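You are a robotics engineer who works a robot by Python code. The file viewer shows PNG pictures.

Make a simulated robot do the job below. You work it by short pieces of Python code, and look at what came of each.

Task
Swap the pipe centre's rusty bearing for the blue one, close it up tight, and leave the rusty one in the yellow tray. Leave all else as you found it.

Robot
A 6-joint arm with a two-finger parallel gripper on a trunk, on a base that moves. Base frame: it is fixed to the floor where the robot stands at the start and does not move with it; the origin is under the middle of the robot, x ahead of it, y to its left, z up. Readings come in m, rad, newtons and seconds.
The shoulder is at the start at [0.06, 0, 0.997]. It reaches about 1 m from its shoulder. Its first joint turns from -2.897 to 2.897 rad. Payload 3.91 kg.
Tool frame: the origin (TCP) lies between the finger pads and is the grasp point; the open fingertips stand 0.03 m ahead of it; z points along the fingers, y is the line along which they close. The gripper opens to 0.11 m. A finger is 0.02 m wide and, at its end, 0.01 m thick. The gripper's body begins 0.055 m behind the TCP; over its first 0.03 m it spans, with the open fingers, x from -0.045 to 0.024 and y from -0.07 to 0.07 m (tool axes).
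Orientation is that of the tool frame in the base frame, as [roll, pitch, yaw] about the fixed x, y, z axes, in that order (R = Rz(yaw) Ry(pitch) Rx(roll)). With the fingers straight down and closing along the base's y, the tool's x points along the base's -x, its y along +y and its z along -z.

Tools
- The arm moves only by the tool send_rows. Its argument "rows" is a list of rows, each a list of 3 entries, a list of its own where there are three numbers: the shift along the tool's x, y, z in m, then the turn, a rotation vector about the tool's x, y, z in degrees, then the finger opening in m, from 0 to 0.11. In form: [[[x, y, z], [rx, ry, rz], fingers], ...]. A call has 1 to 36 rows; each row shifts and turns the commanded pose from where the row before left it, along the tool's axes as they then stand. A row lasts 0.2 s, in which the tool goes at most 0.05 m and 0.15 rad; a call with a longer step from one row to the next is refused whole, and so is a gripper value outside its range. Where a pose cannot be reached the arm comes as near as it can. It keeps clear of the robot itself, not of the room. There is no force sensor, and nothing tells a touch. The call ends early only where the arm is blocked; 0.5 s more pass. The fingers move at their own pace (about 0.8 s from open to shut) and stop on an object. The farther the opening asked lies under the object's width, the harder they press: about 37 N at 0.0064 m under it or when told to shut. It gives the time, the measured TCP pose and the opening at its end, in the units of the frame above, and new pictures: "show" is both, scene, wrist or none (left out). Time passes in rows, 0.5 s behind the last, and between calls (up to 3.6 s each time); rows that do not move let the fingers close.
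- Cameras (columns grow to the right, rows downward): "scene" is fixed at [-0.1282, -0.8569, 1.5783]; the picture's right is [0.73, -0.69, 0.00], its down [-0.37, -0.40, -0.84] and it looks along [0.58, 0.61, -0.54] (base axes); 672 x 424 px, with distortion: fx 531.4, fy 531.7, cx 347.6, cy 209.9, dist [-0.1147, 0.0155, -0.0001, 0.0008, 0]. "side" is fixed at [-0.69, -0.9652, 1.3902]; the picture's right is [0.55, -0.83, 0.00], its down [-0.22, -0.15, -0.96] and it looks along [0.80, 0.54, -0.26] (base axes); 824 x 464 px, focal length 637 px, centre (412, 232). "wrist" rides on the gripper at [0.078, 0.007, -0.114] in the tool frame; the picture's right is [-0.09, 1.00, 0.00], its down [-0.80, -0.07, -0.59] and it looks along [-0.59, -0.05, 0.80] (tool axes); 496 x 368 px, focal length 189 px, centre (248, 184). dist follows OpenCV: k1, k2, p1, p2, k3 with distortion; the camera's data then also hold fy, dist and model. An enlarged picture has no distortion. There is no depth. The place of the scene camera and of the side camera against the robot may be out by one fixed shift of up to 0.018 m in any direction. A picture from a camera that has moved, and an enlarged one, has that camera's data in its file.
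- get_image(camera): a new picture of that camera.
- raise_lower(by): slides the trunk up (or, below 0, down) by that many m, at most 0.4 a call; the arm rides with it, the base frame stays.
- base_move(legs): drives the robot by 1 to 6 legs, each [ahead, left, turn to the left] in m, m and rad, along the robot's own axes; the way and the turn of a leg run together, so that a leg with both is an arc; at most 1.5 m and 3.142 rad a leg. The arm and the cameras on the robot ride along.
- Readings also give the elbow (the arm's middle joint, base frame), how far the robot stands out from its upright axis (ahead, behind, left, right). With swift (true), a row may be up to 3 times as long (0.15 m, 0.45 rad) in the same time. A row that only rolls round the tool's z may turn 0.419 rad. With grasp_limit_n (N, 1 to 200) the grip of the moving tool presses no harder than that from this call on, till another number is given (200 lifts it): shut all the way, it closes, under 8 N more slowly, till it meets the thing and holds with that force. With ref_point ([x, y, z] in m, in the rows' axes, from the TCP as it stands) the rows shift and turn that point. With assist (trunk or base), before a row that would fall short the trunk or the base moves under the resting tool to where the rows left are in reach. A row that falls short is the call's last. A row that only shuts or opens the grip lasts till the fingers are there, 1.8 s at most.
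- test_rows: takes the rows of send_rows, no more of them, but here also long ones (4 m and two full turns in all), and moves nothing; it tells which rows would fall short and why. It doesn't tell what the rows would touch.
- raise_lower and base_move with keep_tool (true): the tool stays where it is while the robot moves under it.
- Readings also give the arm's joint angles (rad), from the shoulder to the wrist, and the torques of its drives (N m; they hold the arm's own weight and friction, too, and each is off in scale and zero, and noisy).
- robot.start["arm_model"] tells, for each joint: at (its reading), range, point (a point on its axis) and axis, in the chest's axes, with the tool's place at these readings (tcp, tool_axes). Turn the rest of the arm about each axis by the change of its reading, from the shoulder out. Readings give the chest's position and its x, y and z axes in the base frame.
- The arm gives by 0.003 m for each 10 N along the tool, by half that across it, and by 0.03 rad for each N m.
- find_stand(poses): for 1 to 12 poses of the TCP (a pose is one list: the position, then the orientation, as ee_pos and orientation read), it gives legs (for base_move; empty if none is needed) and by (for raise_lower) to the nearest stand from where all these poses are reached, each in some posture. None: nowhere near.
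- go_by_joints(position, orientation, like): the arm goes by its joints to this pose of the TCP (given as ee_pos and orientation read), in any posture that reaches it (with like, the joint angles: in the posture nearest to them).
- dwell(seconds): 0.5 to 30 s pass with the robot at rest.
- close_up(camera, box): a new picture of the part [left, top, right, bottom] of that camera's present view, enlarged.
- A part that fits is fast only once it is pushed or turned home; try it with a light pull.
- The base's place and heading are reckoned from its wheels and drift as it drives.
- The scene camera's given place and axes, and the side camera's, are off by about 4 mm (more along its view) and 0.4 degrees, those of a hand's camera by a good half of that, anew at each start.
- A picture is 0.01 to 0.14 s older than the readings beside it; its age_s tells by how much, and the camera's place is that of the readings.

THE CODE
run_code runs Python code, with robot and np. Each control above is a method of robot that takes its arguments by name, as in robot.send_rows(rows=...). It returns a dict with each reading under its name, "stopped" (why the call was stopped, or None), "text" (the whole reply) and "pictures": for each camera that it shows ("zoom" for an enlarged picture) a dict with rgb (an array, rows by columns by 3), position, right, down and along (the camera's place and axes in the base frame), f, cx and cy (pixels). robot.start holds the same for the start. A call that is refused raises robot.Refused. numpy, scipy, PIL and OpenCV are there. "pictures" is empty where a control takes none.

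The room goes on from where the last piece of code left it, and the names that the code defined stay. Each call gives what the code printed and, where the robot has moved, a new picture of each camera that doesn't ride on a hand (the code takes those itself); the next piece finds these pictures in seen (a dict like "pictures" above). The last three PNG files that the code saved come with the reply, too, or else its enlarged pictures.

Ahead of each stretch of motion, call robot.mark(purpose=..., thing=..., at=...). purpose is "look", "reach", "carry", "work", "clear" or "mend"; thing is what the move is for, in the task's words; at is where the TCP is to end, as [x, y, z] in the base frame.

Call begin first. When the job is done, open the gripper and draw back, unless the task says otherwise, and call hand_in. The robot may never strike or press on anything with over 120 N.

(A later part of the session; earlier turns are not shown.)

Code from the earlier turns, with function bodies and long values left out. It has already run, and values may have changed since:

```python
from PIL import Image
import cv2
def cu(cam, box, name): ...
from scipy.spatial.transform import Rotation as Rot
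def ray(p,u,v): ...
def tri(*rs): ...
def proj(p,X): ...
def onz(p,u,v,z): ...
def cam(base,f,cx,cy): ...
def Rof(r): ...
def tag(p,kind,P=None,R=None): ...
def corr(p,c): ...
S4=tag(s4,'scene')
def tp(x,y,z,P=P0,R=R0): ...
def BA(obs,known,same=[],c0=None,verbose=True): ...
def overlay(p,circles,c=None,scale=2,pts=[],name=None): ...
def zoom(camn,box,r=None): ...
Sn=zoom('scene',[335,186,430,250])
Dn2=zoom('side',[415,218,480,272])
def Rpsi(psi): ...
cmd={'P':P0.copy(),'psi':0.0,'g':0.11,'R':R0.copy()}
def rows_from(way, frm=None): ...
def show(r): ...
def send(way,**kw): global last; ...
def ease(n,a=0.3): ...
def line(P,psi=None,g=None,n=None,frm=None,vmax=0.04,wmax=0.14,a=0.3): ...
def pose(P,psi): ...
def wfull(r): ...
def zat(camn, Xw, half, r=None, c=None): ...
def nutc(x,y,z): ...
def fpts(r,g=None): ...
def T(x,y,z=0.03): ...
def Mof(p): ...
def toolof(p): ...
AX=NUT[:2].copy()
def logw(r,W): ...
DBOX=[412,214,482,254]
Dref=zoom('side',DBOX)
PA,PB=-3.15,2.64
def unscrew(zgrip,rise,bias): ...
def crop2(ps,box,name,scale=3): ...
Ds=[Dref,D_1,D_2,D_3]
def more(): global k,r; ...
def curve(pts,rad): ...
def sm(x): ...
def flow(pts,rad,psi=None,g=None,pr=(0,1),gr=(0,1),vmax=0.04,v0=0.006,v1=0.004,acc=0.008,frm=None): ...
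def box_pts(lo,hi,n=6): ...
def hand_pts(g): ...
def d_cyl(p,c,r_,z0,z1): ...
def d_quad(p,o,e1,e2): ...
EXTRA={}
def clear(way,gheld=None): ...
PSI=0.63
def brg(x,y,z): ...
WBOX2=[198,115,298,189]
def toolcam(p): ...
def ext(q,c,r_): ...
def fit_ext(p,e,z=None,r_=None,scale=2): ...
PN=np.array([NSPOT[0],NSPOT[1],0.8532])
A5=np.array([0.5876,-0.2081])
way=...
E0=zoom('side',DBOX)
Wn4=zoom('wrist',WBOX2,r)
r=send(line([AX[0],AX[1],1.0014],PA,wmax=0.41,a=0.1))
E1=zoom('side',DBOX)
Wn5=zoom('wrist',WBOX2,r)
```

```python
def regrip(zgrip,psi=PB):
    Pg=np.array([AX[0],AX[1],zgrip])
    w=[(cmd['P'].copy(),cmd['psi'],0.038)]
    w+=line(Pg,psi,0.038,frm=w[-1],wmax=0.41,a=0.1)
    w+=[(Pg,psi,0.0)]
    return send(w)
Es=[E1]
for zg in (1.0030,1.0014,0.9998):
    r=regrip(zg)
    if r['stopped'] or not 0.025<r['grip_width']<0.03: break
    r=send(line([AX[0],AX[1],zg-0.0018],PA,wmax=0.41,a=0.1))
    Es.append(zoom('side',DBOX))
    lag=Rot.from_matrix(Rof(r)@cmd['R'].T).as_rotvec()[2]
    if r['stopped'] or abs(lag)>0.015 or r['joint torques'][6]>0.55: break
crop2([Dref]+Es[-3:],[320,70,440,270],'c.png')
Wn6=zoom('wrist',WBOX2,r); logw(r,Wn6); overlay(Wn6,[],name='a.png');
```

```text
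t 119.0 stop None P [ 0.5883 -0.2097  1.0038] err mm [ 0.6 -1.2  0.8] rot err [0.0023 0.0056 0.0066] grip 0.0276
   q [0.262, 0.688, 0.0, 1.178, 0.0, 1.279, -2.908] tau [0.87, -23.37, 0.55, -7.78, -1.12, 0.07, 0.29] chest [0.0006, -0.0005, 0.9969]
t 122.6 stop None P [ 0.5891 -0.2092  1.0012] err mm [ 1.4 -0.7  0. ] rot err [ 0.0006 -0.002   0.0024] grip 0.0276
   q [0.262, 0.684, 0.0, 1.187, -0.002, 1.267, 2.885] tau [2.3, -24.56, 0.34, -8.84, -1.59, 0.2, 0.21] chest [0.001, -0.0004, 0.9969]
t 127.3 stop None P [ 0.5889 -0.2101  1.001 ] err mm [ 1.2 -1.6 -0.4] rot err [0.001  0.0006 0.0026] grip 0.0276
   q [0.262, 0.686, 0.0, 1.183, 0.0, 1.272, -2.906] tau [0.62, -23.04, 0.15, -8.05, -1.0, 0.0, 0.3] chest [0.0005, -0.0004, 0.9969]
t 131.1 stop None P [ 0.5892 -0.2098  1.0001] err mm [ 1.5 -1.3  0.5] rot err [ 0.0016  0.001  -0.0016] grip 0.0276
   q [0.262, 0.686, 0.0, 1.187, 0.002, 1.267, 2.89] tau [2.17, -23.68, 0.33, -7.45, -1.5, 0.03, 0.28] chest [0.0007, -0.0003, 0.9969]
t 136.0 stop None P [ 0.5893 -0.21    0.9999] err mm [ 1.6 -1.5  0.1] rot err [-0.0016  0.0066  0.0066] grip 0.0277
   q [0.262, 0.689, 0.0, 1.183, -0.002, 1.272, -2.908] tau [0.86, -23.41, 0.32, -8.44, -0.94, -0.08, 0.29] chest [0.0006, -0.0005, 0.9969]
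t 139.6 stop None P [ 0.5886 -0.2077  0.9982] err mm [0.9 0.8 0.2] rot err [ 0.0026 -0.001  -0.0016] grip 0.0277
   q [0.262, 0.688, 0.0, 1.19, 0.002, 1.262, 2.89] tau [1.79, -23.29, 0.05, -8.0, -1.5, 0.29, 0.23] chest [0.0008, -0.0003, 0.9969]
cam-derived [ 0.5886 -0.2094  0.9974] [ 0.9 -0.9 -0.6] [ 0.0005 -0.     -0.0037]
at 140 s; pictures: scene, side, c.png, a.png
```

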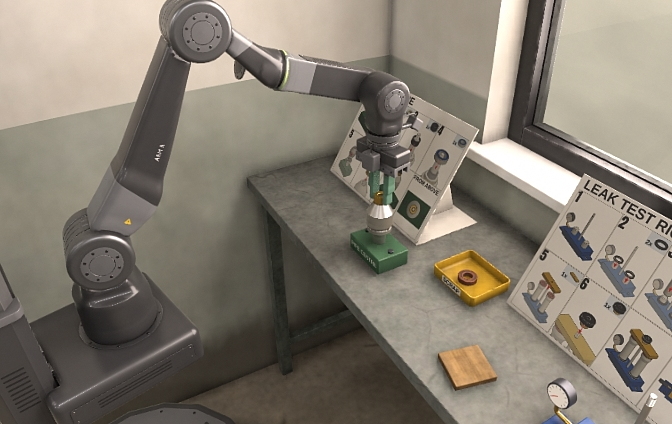

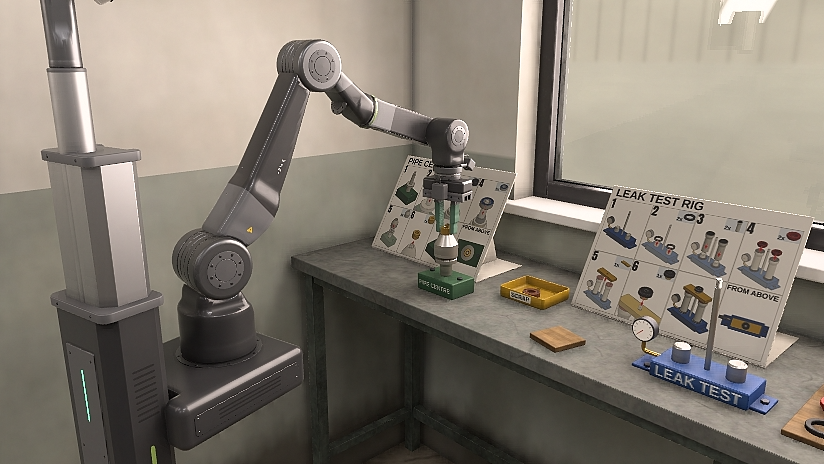

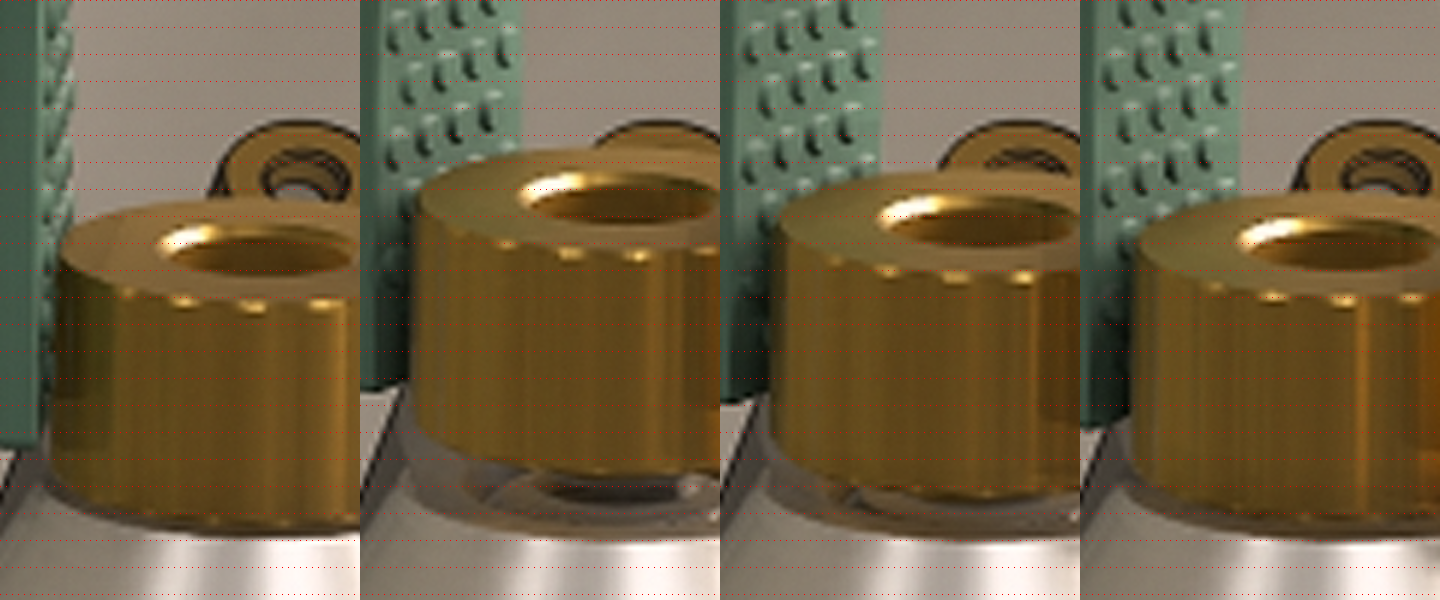

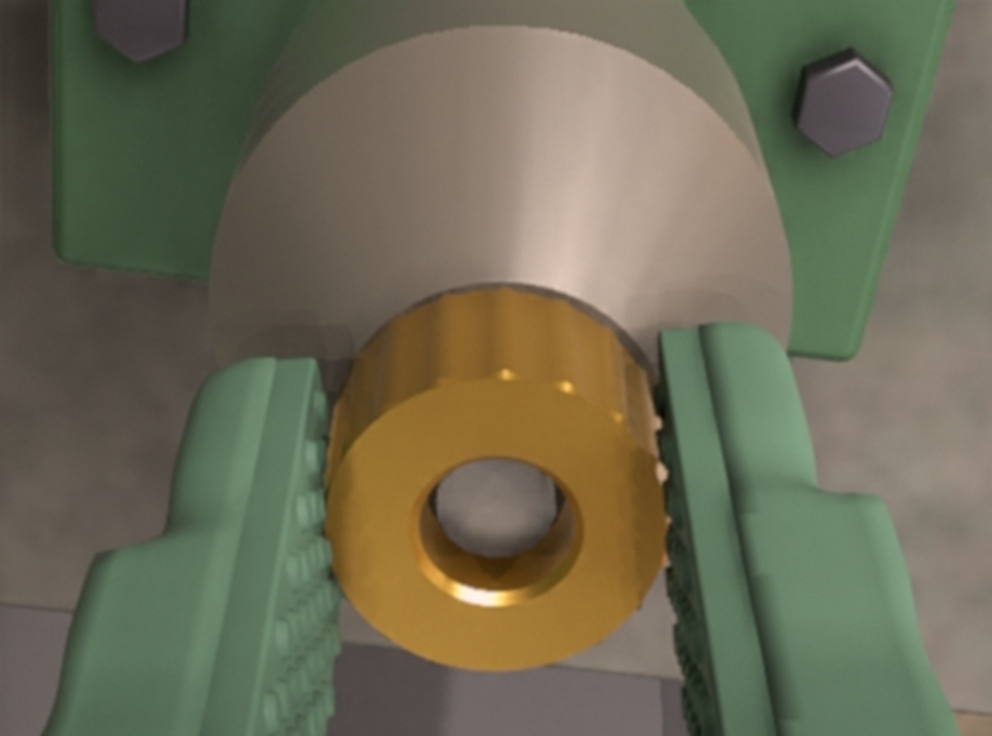

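```python
r=regrip(0.9983,psi=0.9)
Wt0=zoom('wrist',WBOX2,r)
def state(r): return Rot.from_matrix(Rof(r)@cmd['R'].T).as_rotvec()[2], r['joint torques'][6]
r=send(line([AX[0],AX[1],0.9977],-0.8,wmax=0.38,a=0.2))
Wt1=zoom('wrist',WBOX2,r); Wts=[Wt0,Wt1]
for i in range(4):
    lag,tq=state(r)
    if r['stopped'] or tq>0.5 or lag>0.014: break
    r=send(line([AX[0],AX[1],0.9976],cmd['psi']-0.25,n=2))
    Wts.append(zoom('wrist',WBOX2,r))
print(cmd['psi'],state(r))
E5=zoom('side',DBOX); crop2([Dref,Es[-1],E5],[320,70,440,270],'c.png')
Image.fromarray(np.hstack([cv2.resize(w['rgb'][120:350,150:350],None,fx=2,fy=2,interpolation=cv2.INTER_CUBIC) for w in Wts[-4:]])).save('a.png')
```

```text
t 143.5 stop None P [ 0.5877 -0.2101  0.9996] err mm [-0.  -1.6  1.3] rot err [0.0019 0.0056 0.0016] grip 0.0276
   q [0.262, 0.689, 0.0, 1.185, -0.002, 1.271, -1.162] tau [0.63, -22.77, 0.77, -9.2, -1.26, -0.65, 0.25] chest [0.0002, -0.0003, 0.9969]
t 145.1 stop None P [ 0.5877 -0.2105  0.9992] err mm [-0.  -2.   1.5] rot err [0.0054 0.0016 0.0074] grip 0.0276
   q [0.264, 0.689, 0.0, 1.183, 0.003, 1.271, 0.529] tau [0.76, -22.41, 0.59, -8.3, -1.06, -0.99, 0.41] chest [0.0016, -0.0005, 0.9965]
t 145.8 stop None P [ 0.5876 -0.2105  0.9991] err mm [-0.1 -2.   1.5] rot err [0.0029 0.001  0.0104] grip 0.0276
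   q [0.264, 0.689, 0.0, 1.185, 0.003, 1.267, 0.777] tau [0.28, -22.2, -0.01, -8.56, -0.82, -0.81, 0.52] chest [0.0015, -0.0005, 0.9965]
-1.0500000000000003 (np.float64(0.010406449319661202), 0.52)
at 146 s; pictures: scene, side, c.png, a.png
```

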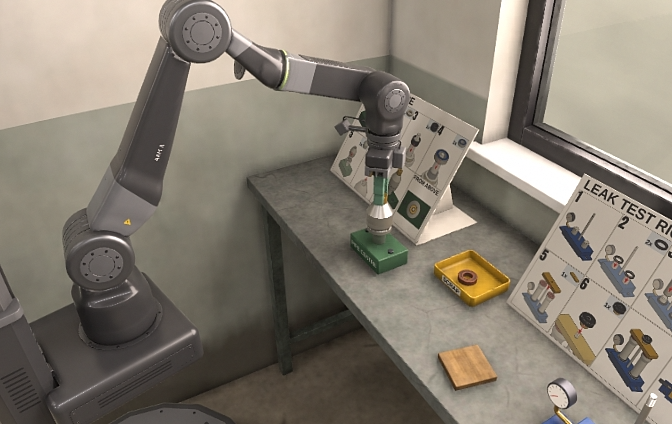

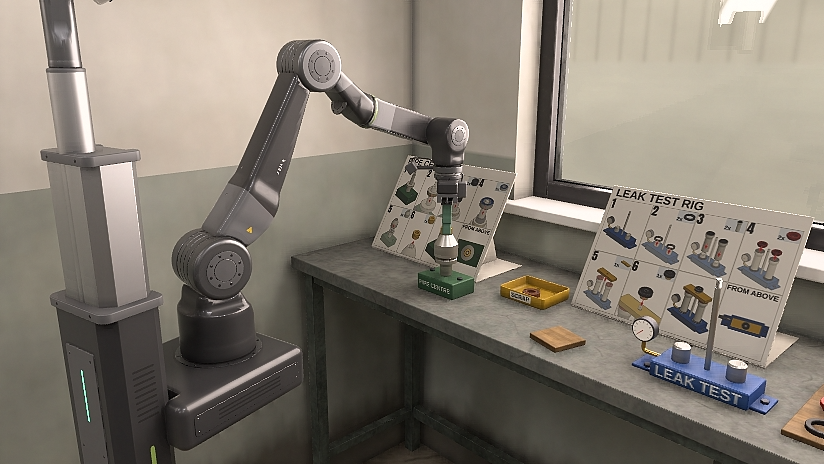

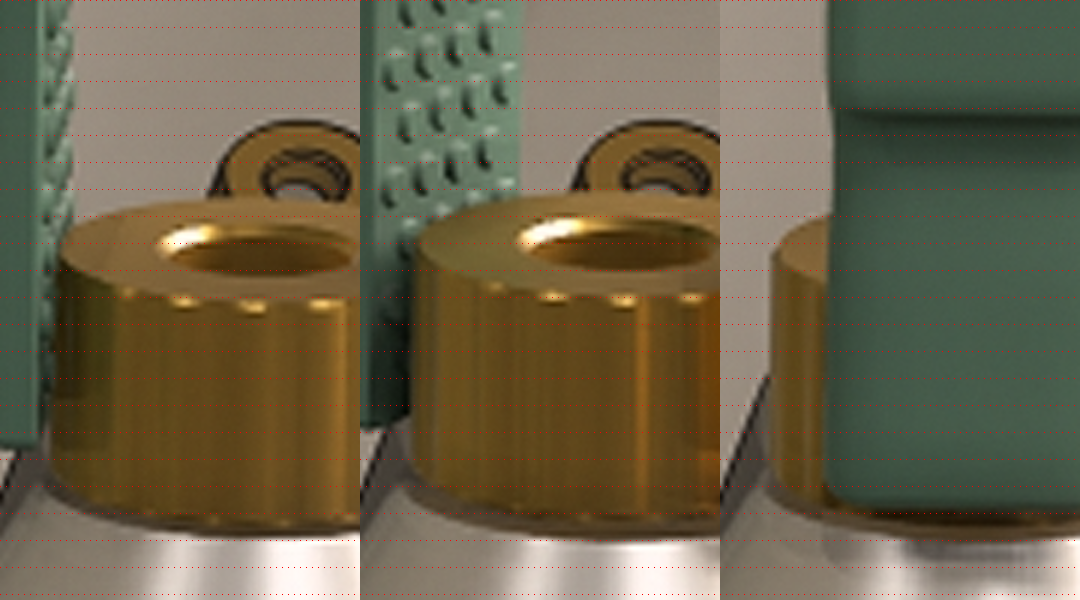

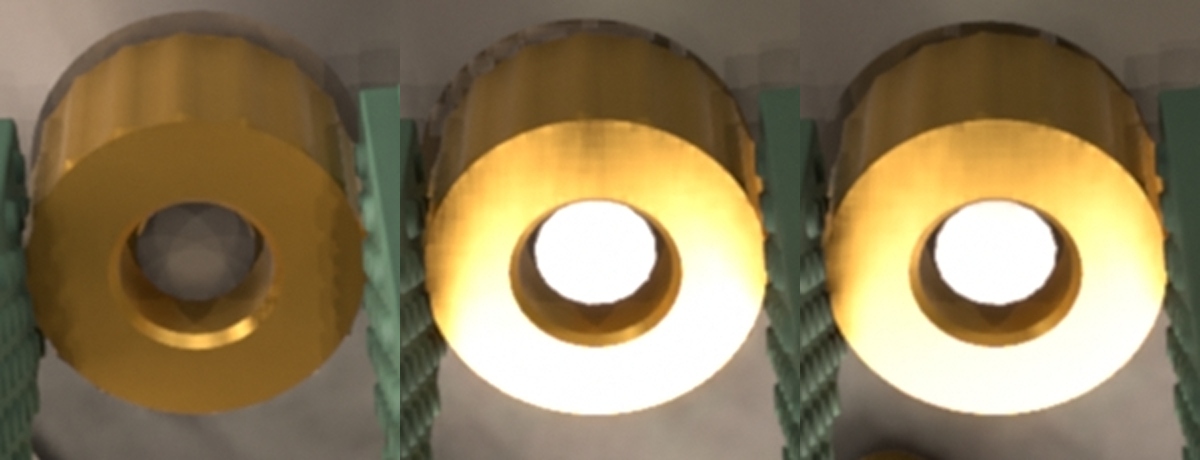

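```python
Wts=Wts[-2:]
for i in range(2):
    r=send(line([AX[0],AX[1],0.9976],cmd['psi']-0.14,n=2))
    Wts.append(zoom('wrist',WBOX2,r))
    lag,tq=state(r); print(cmd['psi'],lag,tq)
    if r['stopped'] or tq>0.9: break
def strip(ws,name):
    ims=[]
    for w in ws:
        im=cv2.resize(w['rgb'][130:215,160:340],None,fx=6,fy=3,interpolation=cv2.INTER_CUBIC).astype(float)
        im=np.clip(im*1.7,0,255).astype(np.uint8); im[::8,540]=(255,0,0); ims.append(im)
    Image.fromarray(np.vstack(ims)).save(name)
strip(Wts,'a.png')
```

```text
t 146.5 stop None P [ 0.5881 -0.2102  0.999 ] err mm [ 0.4 -1.7  1.4] rot err [0.0027 0.0039 0.0164] grip 0.0281
   q [0.264, 0.689, 0.0, 1.183, 0.002, 1.271, 0.913] tau [0.14, -21.0, 0.26, -8.07, -0.39, -0.23, 0.61] chest [0.0019, -0.0008, 0.9965]
-1.1900000000000004 0.01641250065003586 0.61
t 147.2 stop None P [ 0.588  -0.2104  0.9988] err mm [ 0.3 -1.9  1.2] rot err [-0.0028  0.003   0.0124] grip 0.0281
   q [0.262, 0.689, 0.0, 1.187, -0.003, 1.265, 1.056] tau [-0.43, -22.42, 0.13, -7.42, -0.5, -0.35, 0.48] chest [0.0018, -0.0008, 0.9965]
-1.3300000000000005 0.012403736275458342 0.48
at 147 s; pictures: scene, side, a.png
```

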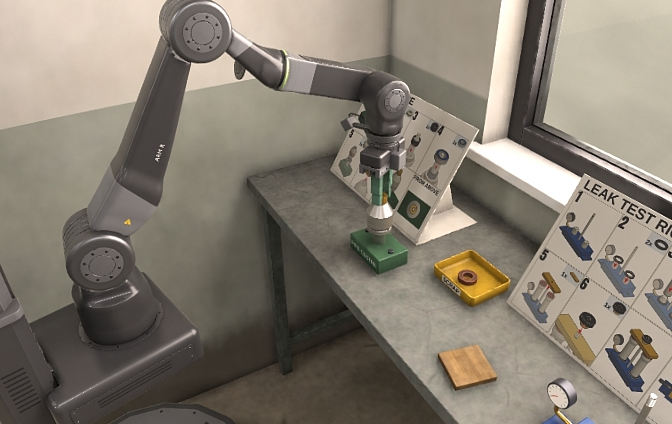

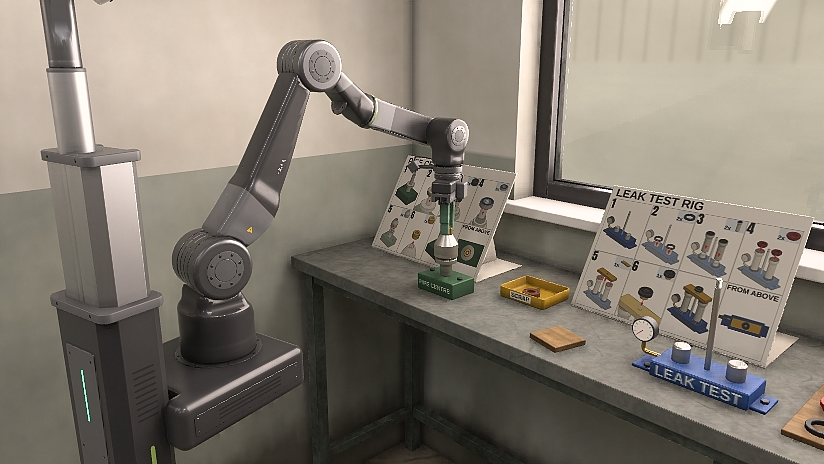

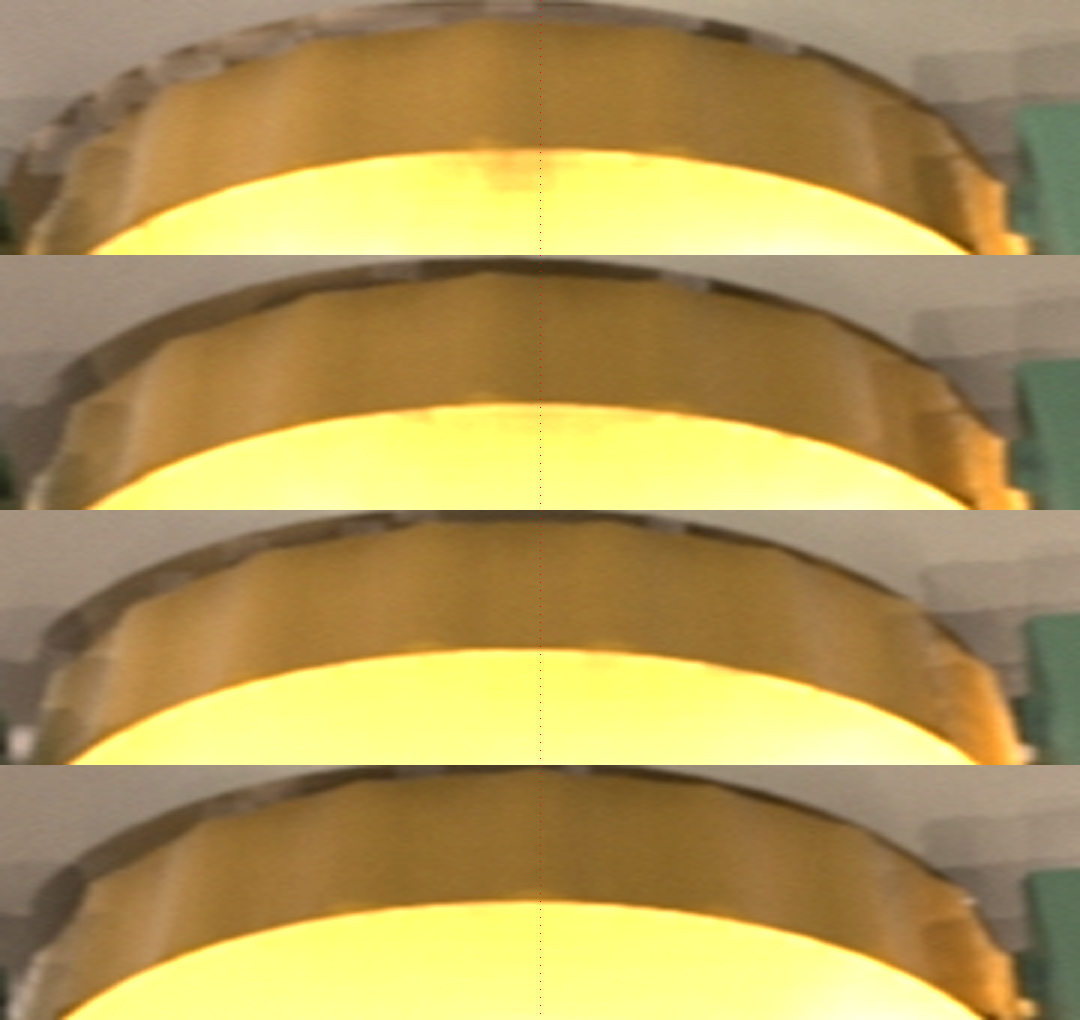

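```python
z0=r['ee_pos'][2]
r=send(line([AX[0],AX[1],1.0025],n=2))
print('hand rose mm',(r['ee_pos'][2]-z0)*1000)
E6=zoom('side',DBOX); crop2([Dref,E5,E6],[320,70,500,270],'c.png')
```

```text
t 147.9 stop None P [ 0.588  -0.2104  0.9988] err mm [ 0.3 -1.9 -3.7] rot err [-0.0023  0.0011  0.0094] grip 0.0277
   q [0.262, 0.686, 0.0, 1.19, -0.005, 1.265, 1.061] tau [-0.52, -28.57, 0.76, -10.69, -1.2, 0.52, 0.35] chest [0.0015, -0.001, 0.9956]
hand rose mm 0.0
at 148 s; pictures: scene, side, c.png
```

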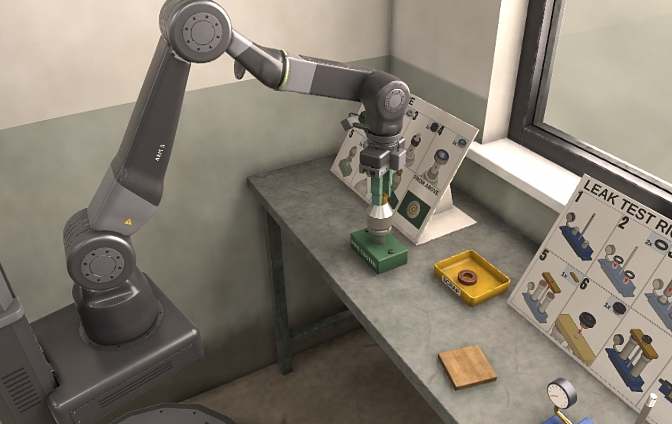

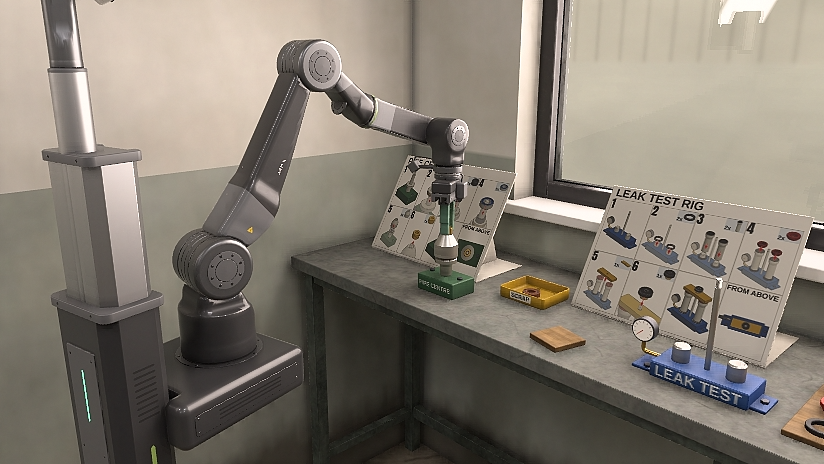

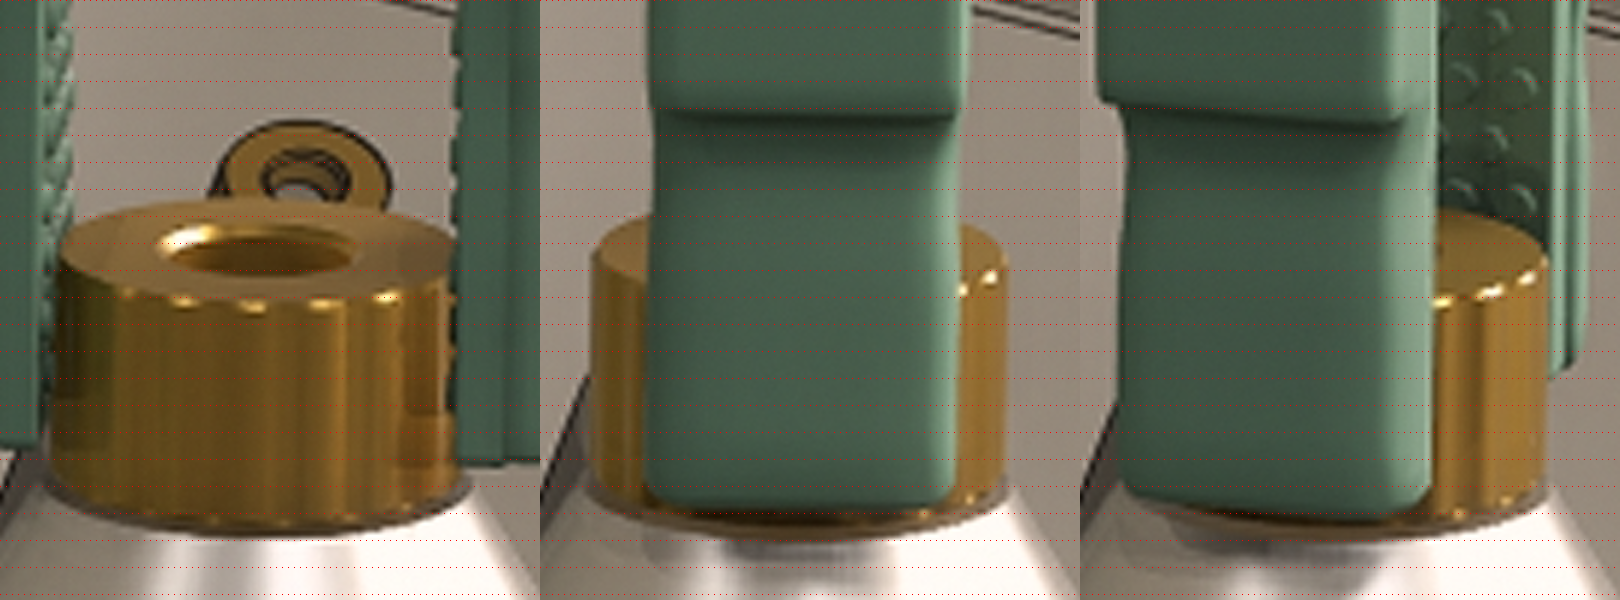

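```python
END=[0.49,-0.15,1.10]
robot.mark(purpose='clear',thing="pipe centre",at=END)
w=[(cmd['P'].copy(),cmd['psi'],0.046)]
w+=flow([[AX[0],AX[1],1.085],END],[(0.05,0.05)],g=0.11,gr=(0.1,0.9),frm=w[-1])
clear(w)
r=send(w)
F1=zoom('side',[415,218,480,272]); F2=zoom('scene',[335,186,430,250])
Image.fromarray(np.hstack([cv2.resize(p['rgb'][40:440,270:540],None,fx=2,fy=2,interpolation=cv2.INTER_CUBIC) for p in (Dn2,F1)])).save('a.png')
Image.fromarray(np.hstack([Sn['rgb'],F2['rgb']])).save('b.png')
F3=zoom('scene',[400,215,540,320]); Image.fromarray(np.hstack([S4['rgb'],F3['rgb']])).save('c.png')
def shift(p,q,b):
    A=cv2.cvtColor(p['rgb'][b[1]:b[3],b[0]:b[2]],cv2.COLOR_RGB2GRAY).astype(np.float32);B=cv2.cvtColor(q['rgb'][b[1]:b[3],b[0]:b[2]],cv2.COLOR_RGB2GRAY).astype(np.float32)
    M=np.eye(2,3,dtype=np.float32); cc,M=cv2.findTransformECC(A,B,M,cv2.MOTION_TRANSLATION); return cc,M[:,2]
print('nut top shift px (3.5 px/mm)',shift(Dn2,F1,[372,70,436,90]),'cone',shift(Dn2,F1,[340,230,470,260]))
```

```text
11 rows {('fing', 'stud'): 0.012, ('fing', 'cone'): 0.027}
t 150.9 stop None P [ 0.4902 -0.1514  1.1006] err mm [ 0.2 -1.4  0.6] rot err [-0.0045  0.0016 -0.0026] grip 0.11
   q [0.192, 0.358, 0.0, 1.384, -0.005, 1.398, 1.14] tau [0.52, -15.55, 0.32, -8.67, -1.0, -0.03, 0.24] chest [0.001, -0.0024, 0.9959]
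nut top shift px (3.5 px/mm) (0.9986584783357054, array([-0.0601, -0.0155], dtype=float32)) cone (0.994110045523448, array([-0.5375,  0.6067], dtype=float32))
at 151 s; pictures: scene, side, a.png, b.png, c.png
```

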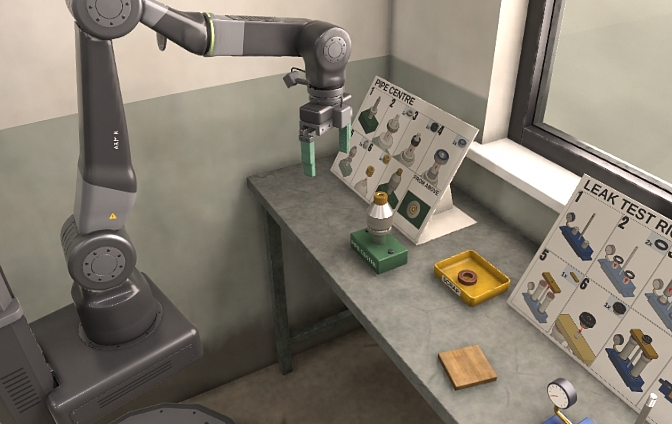

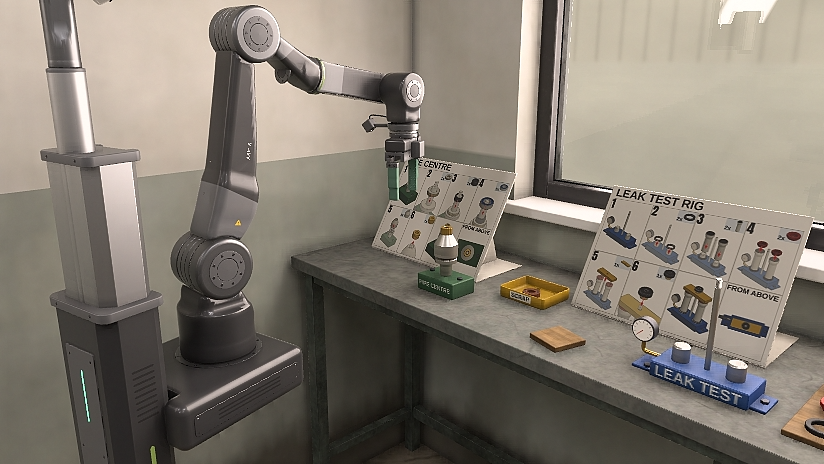

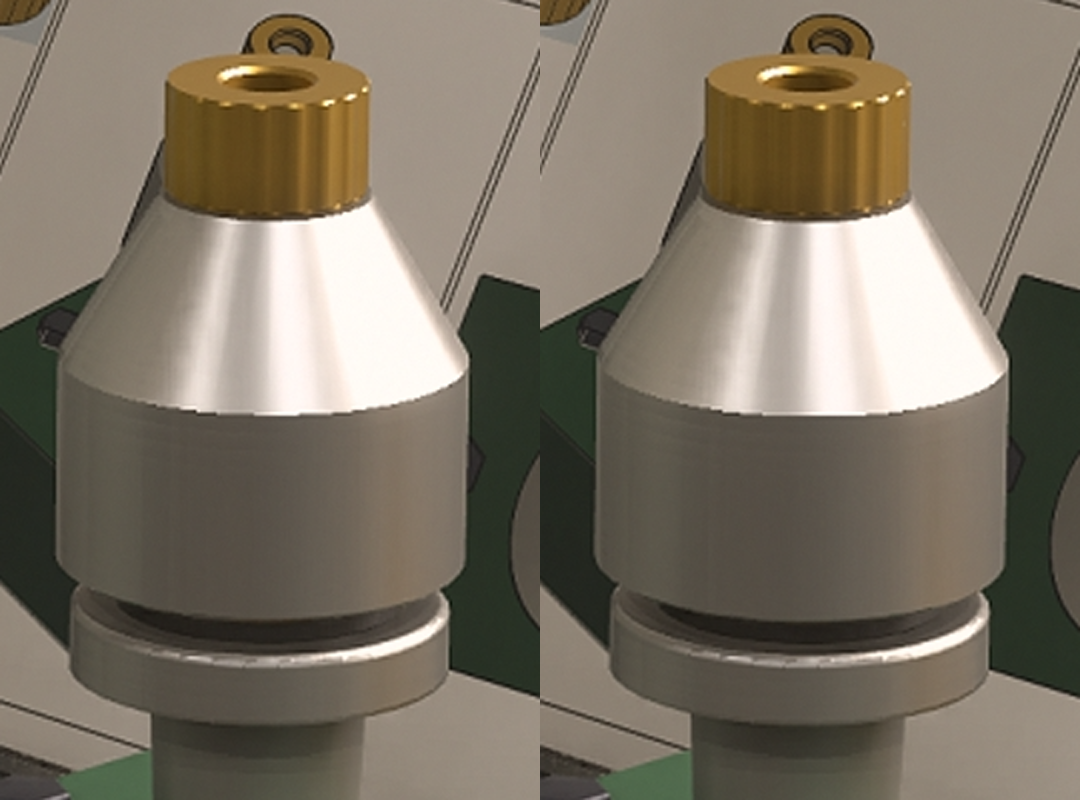

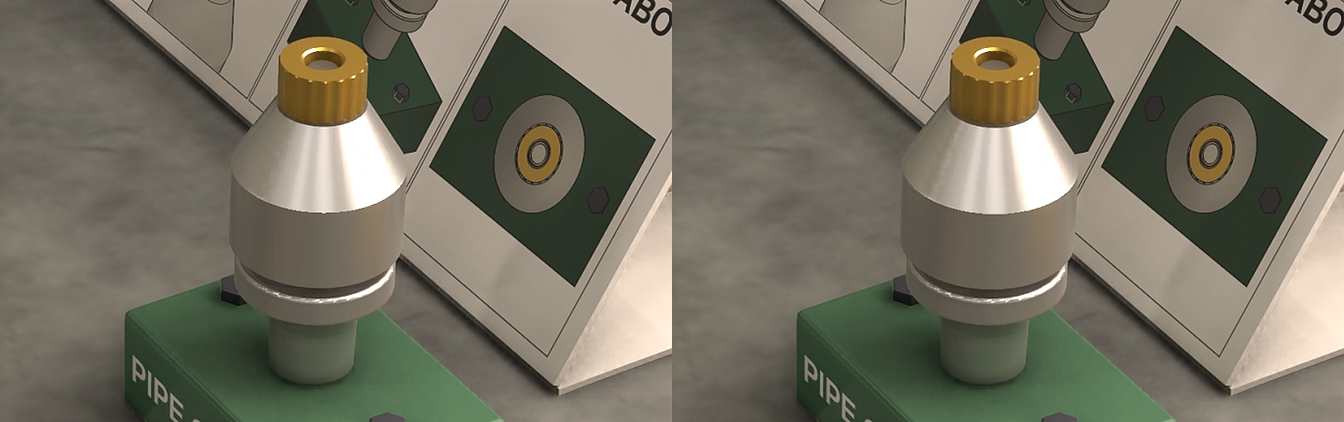

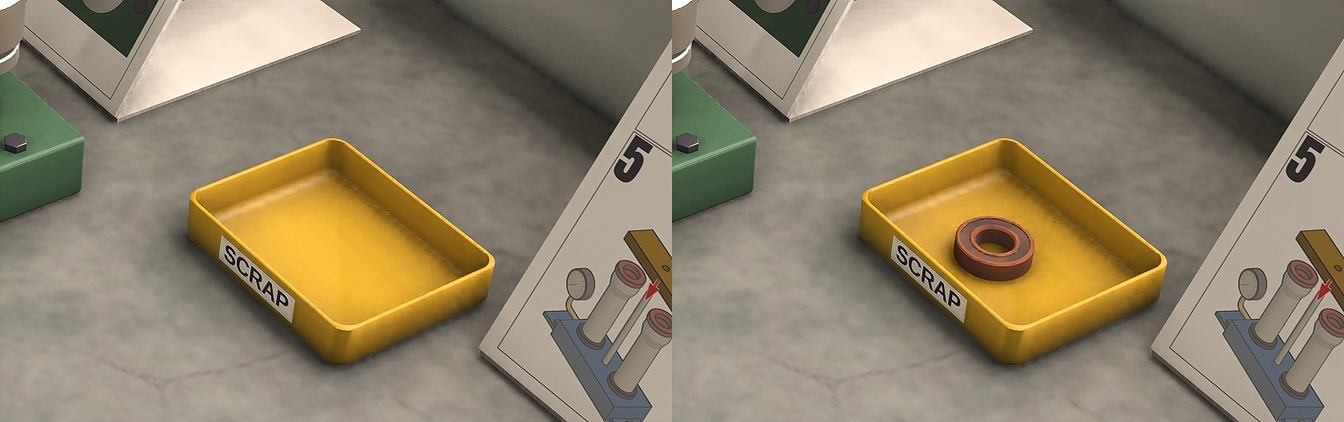

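Request:
hand_in()

```text
Handed in.
```

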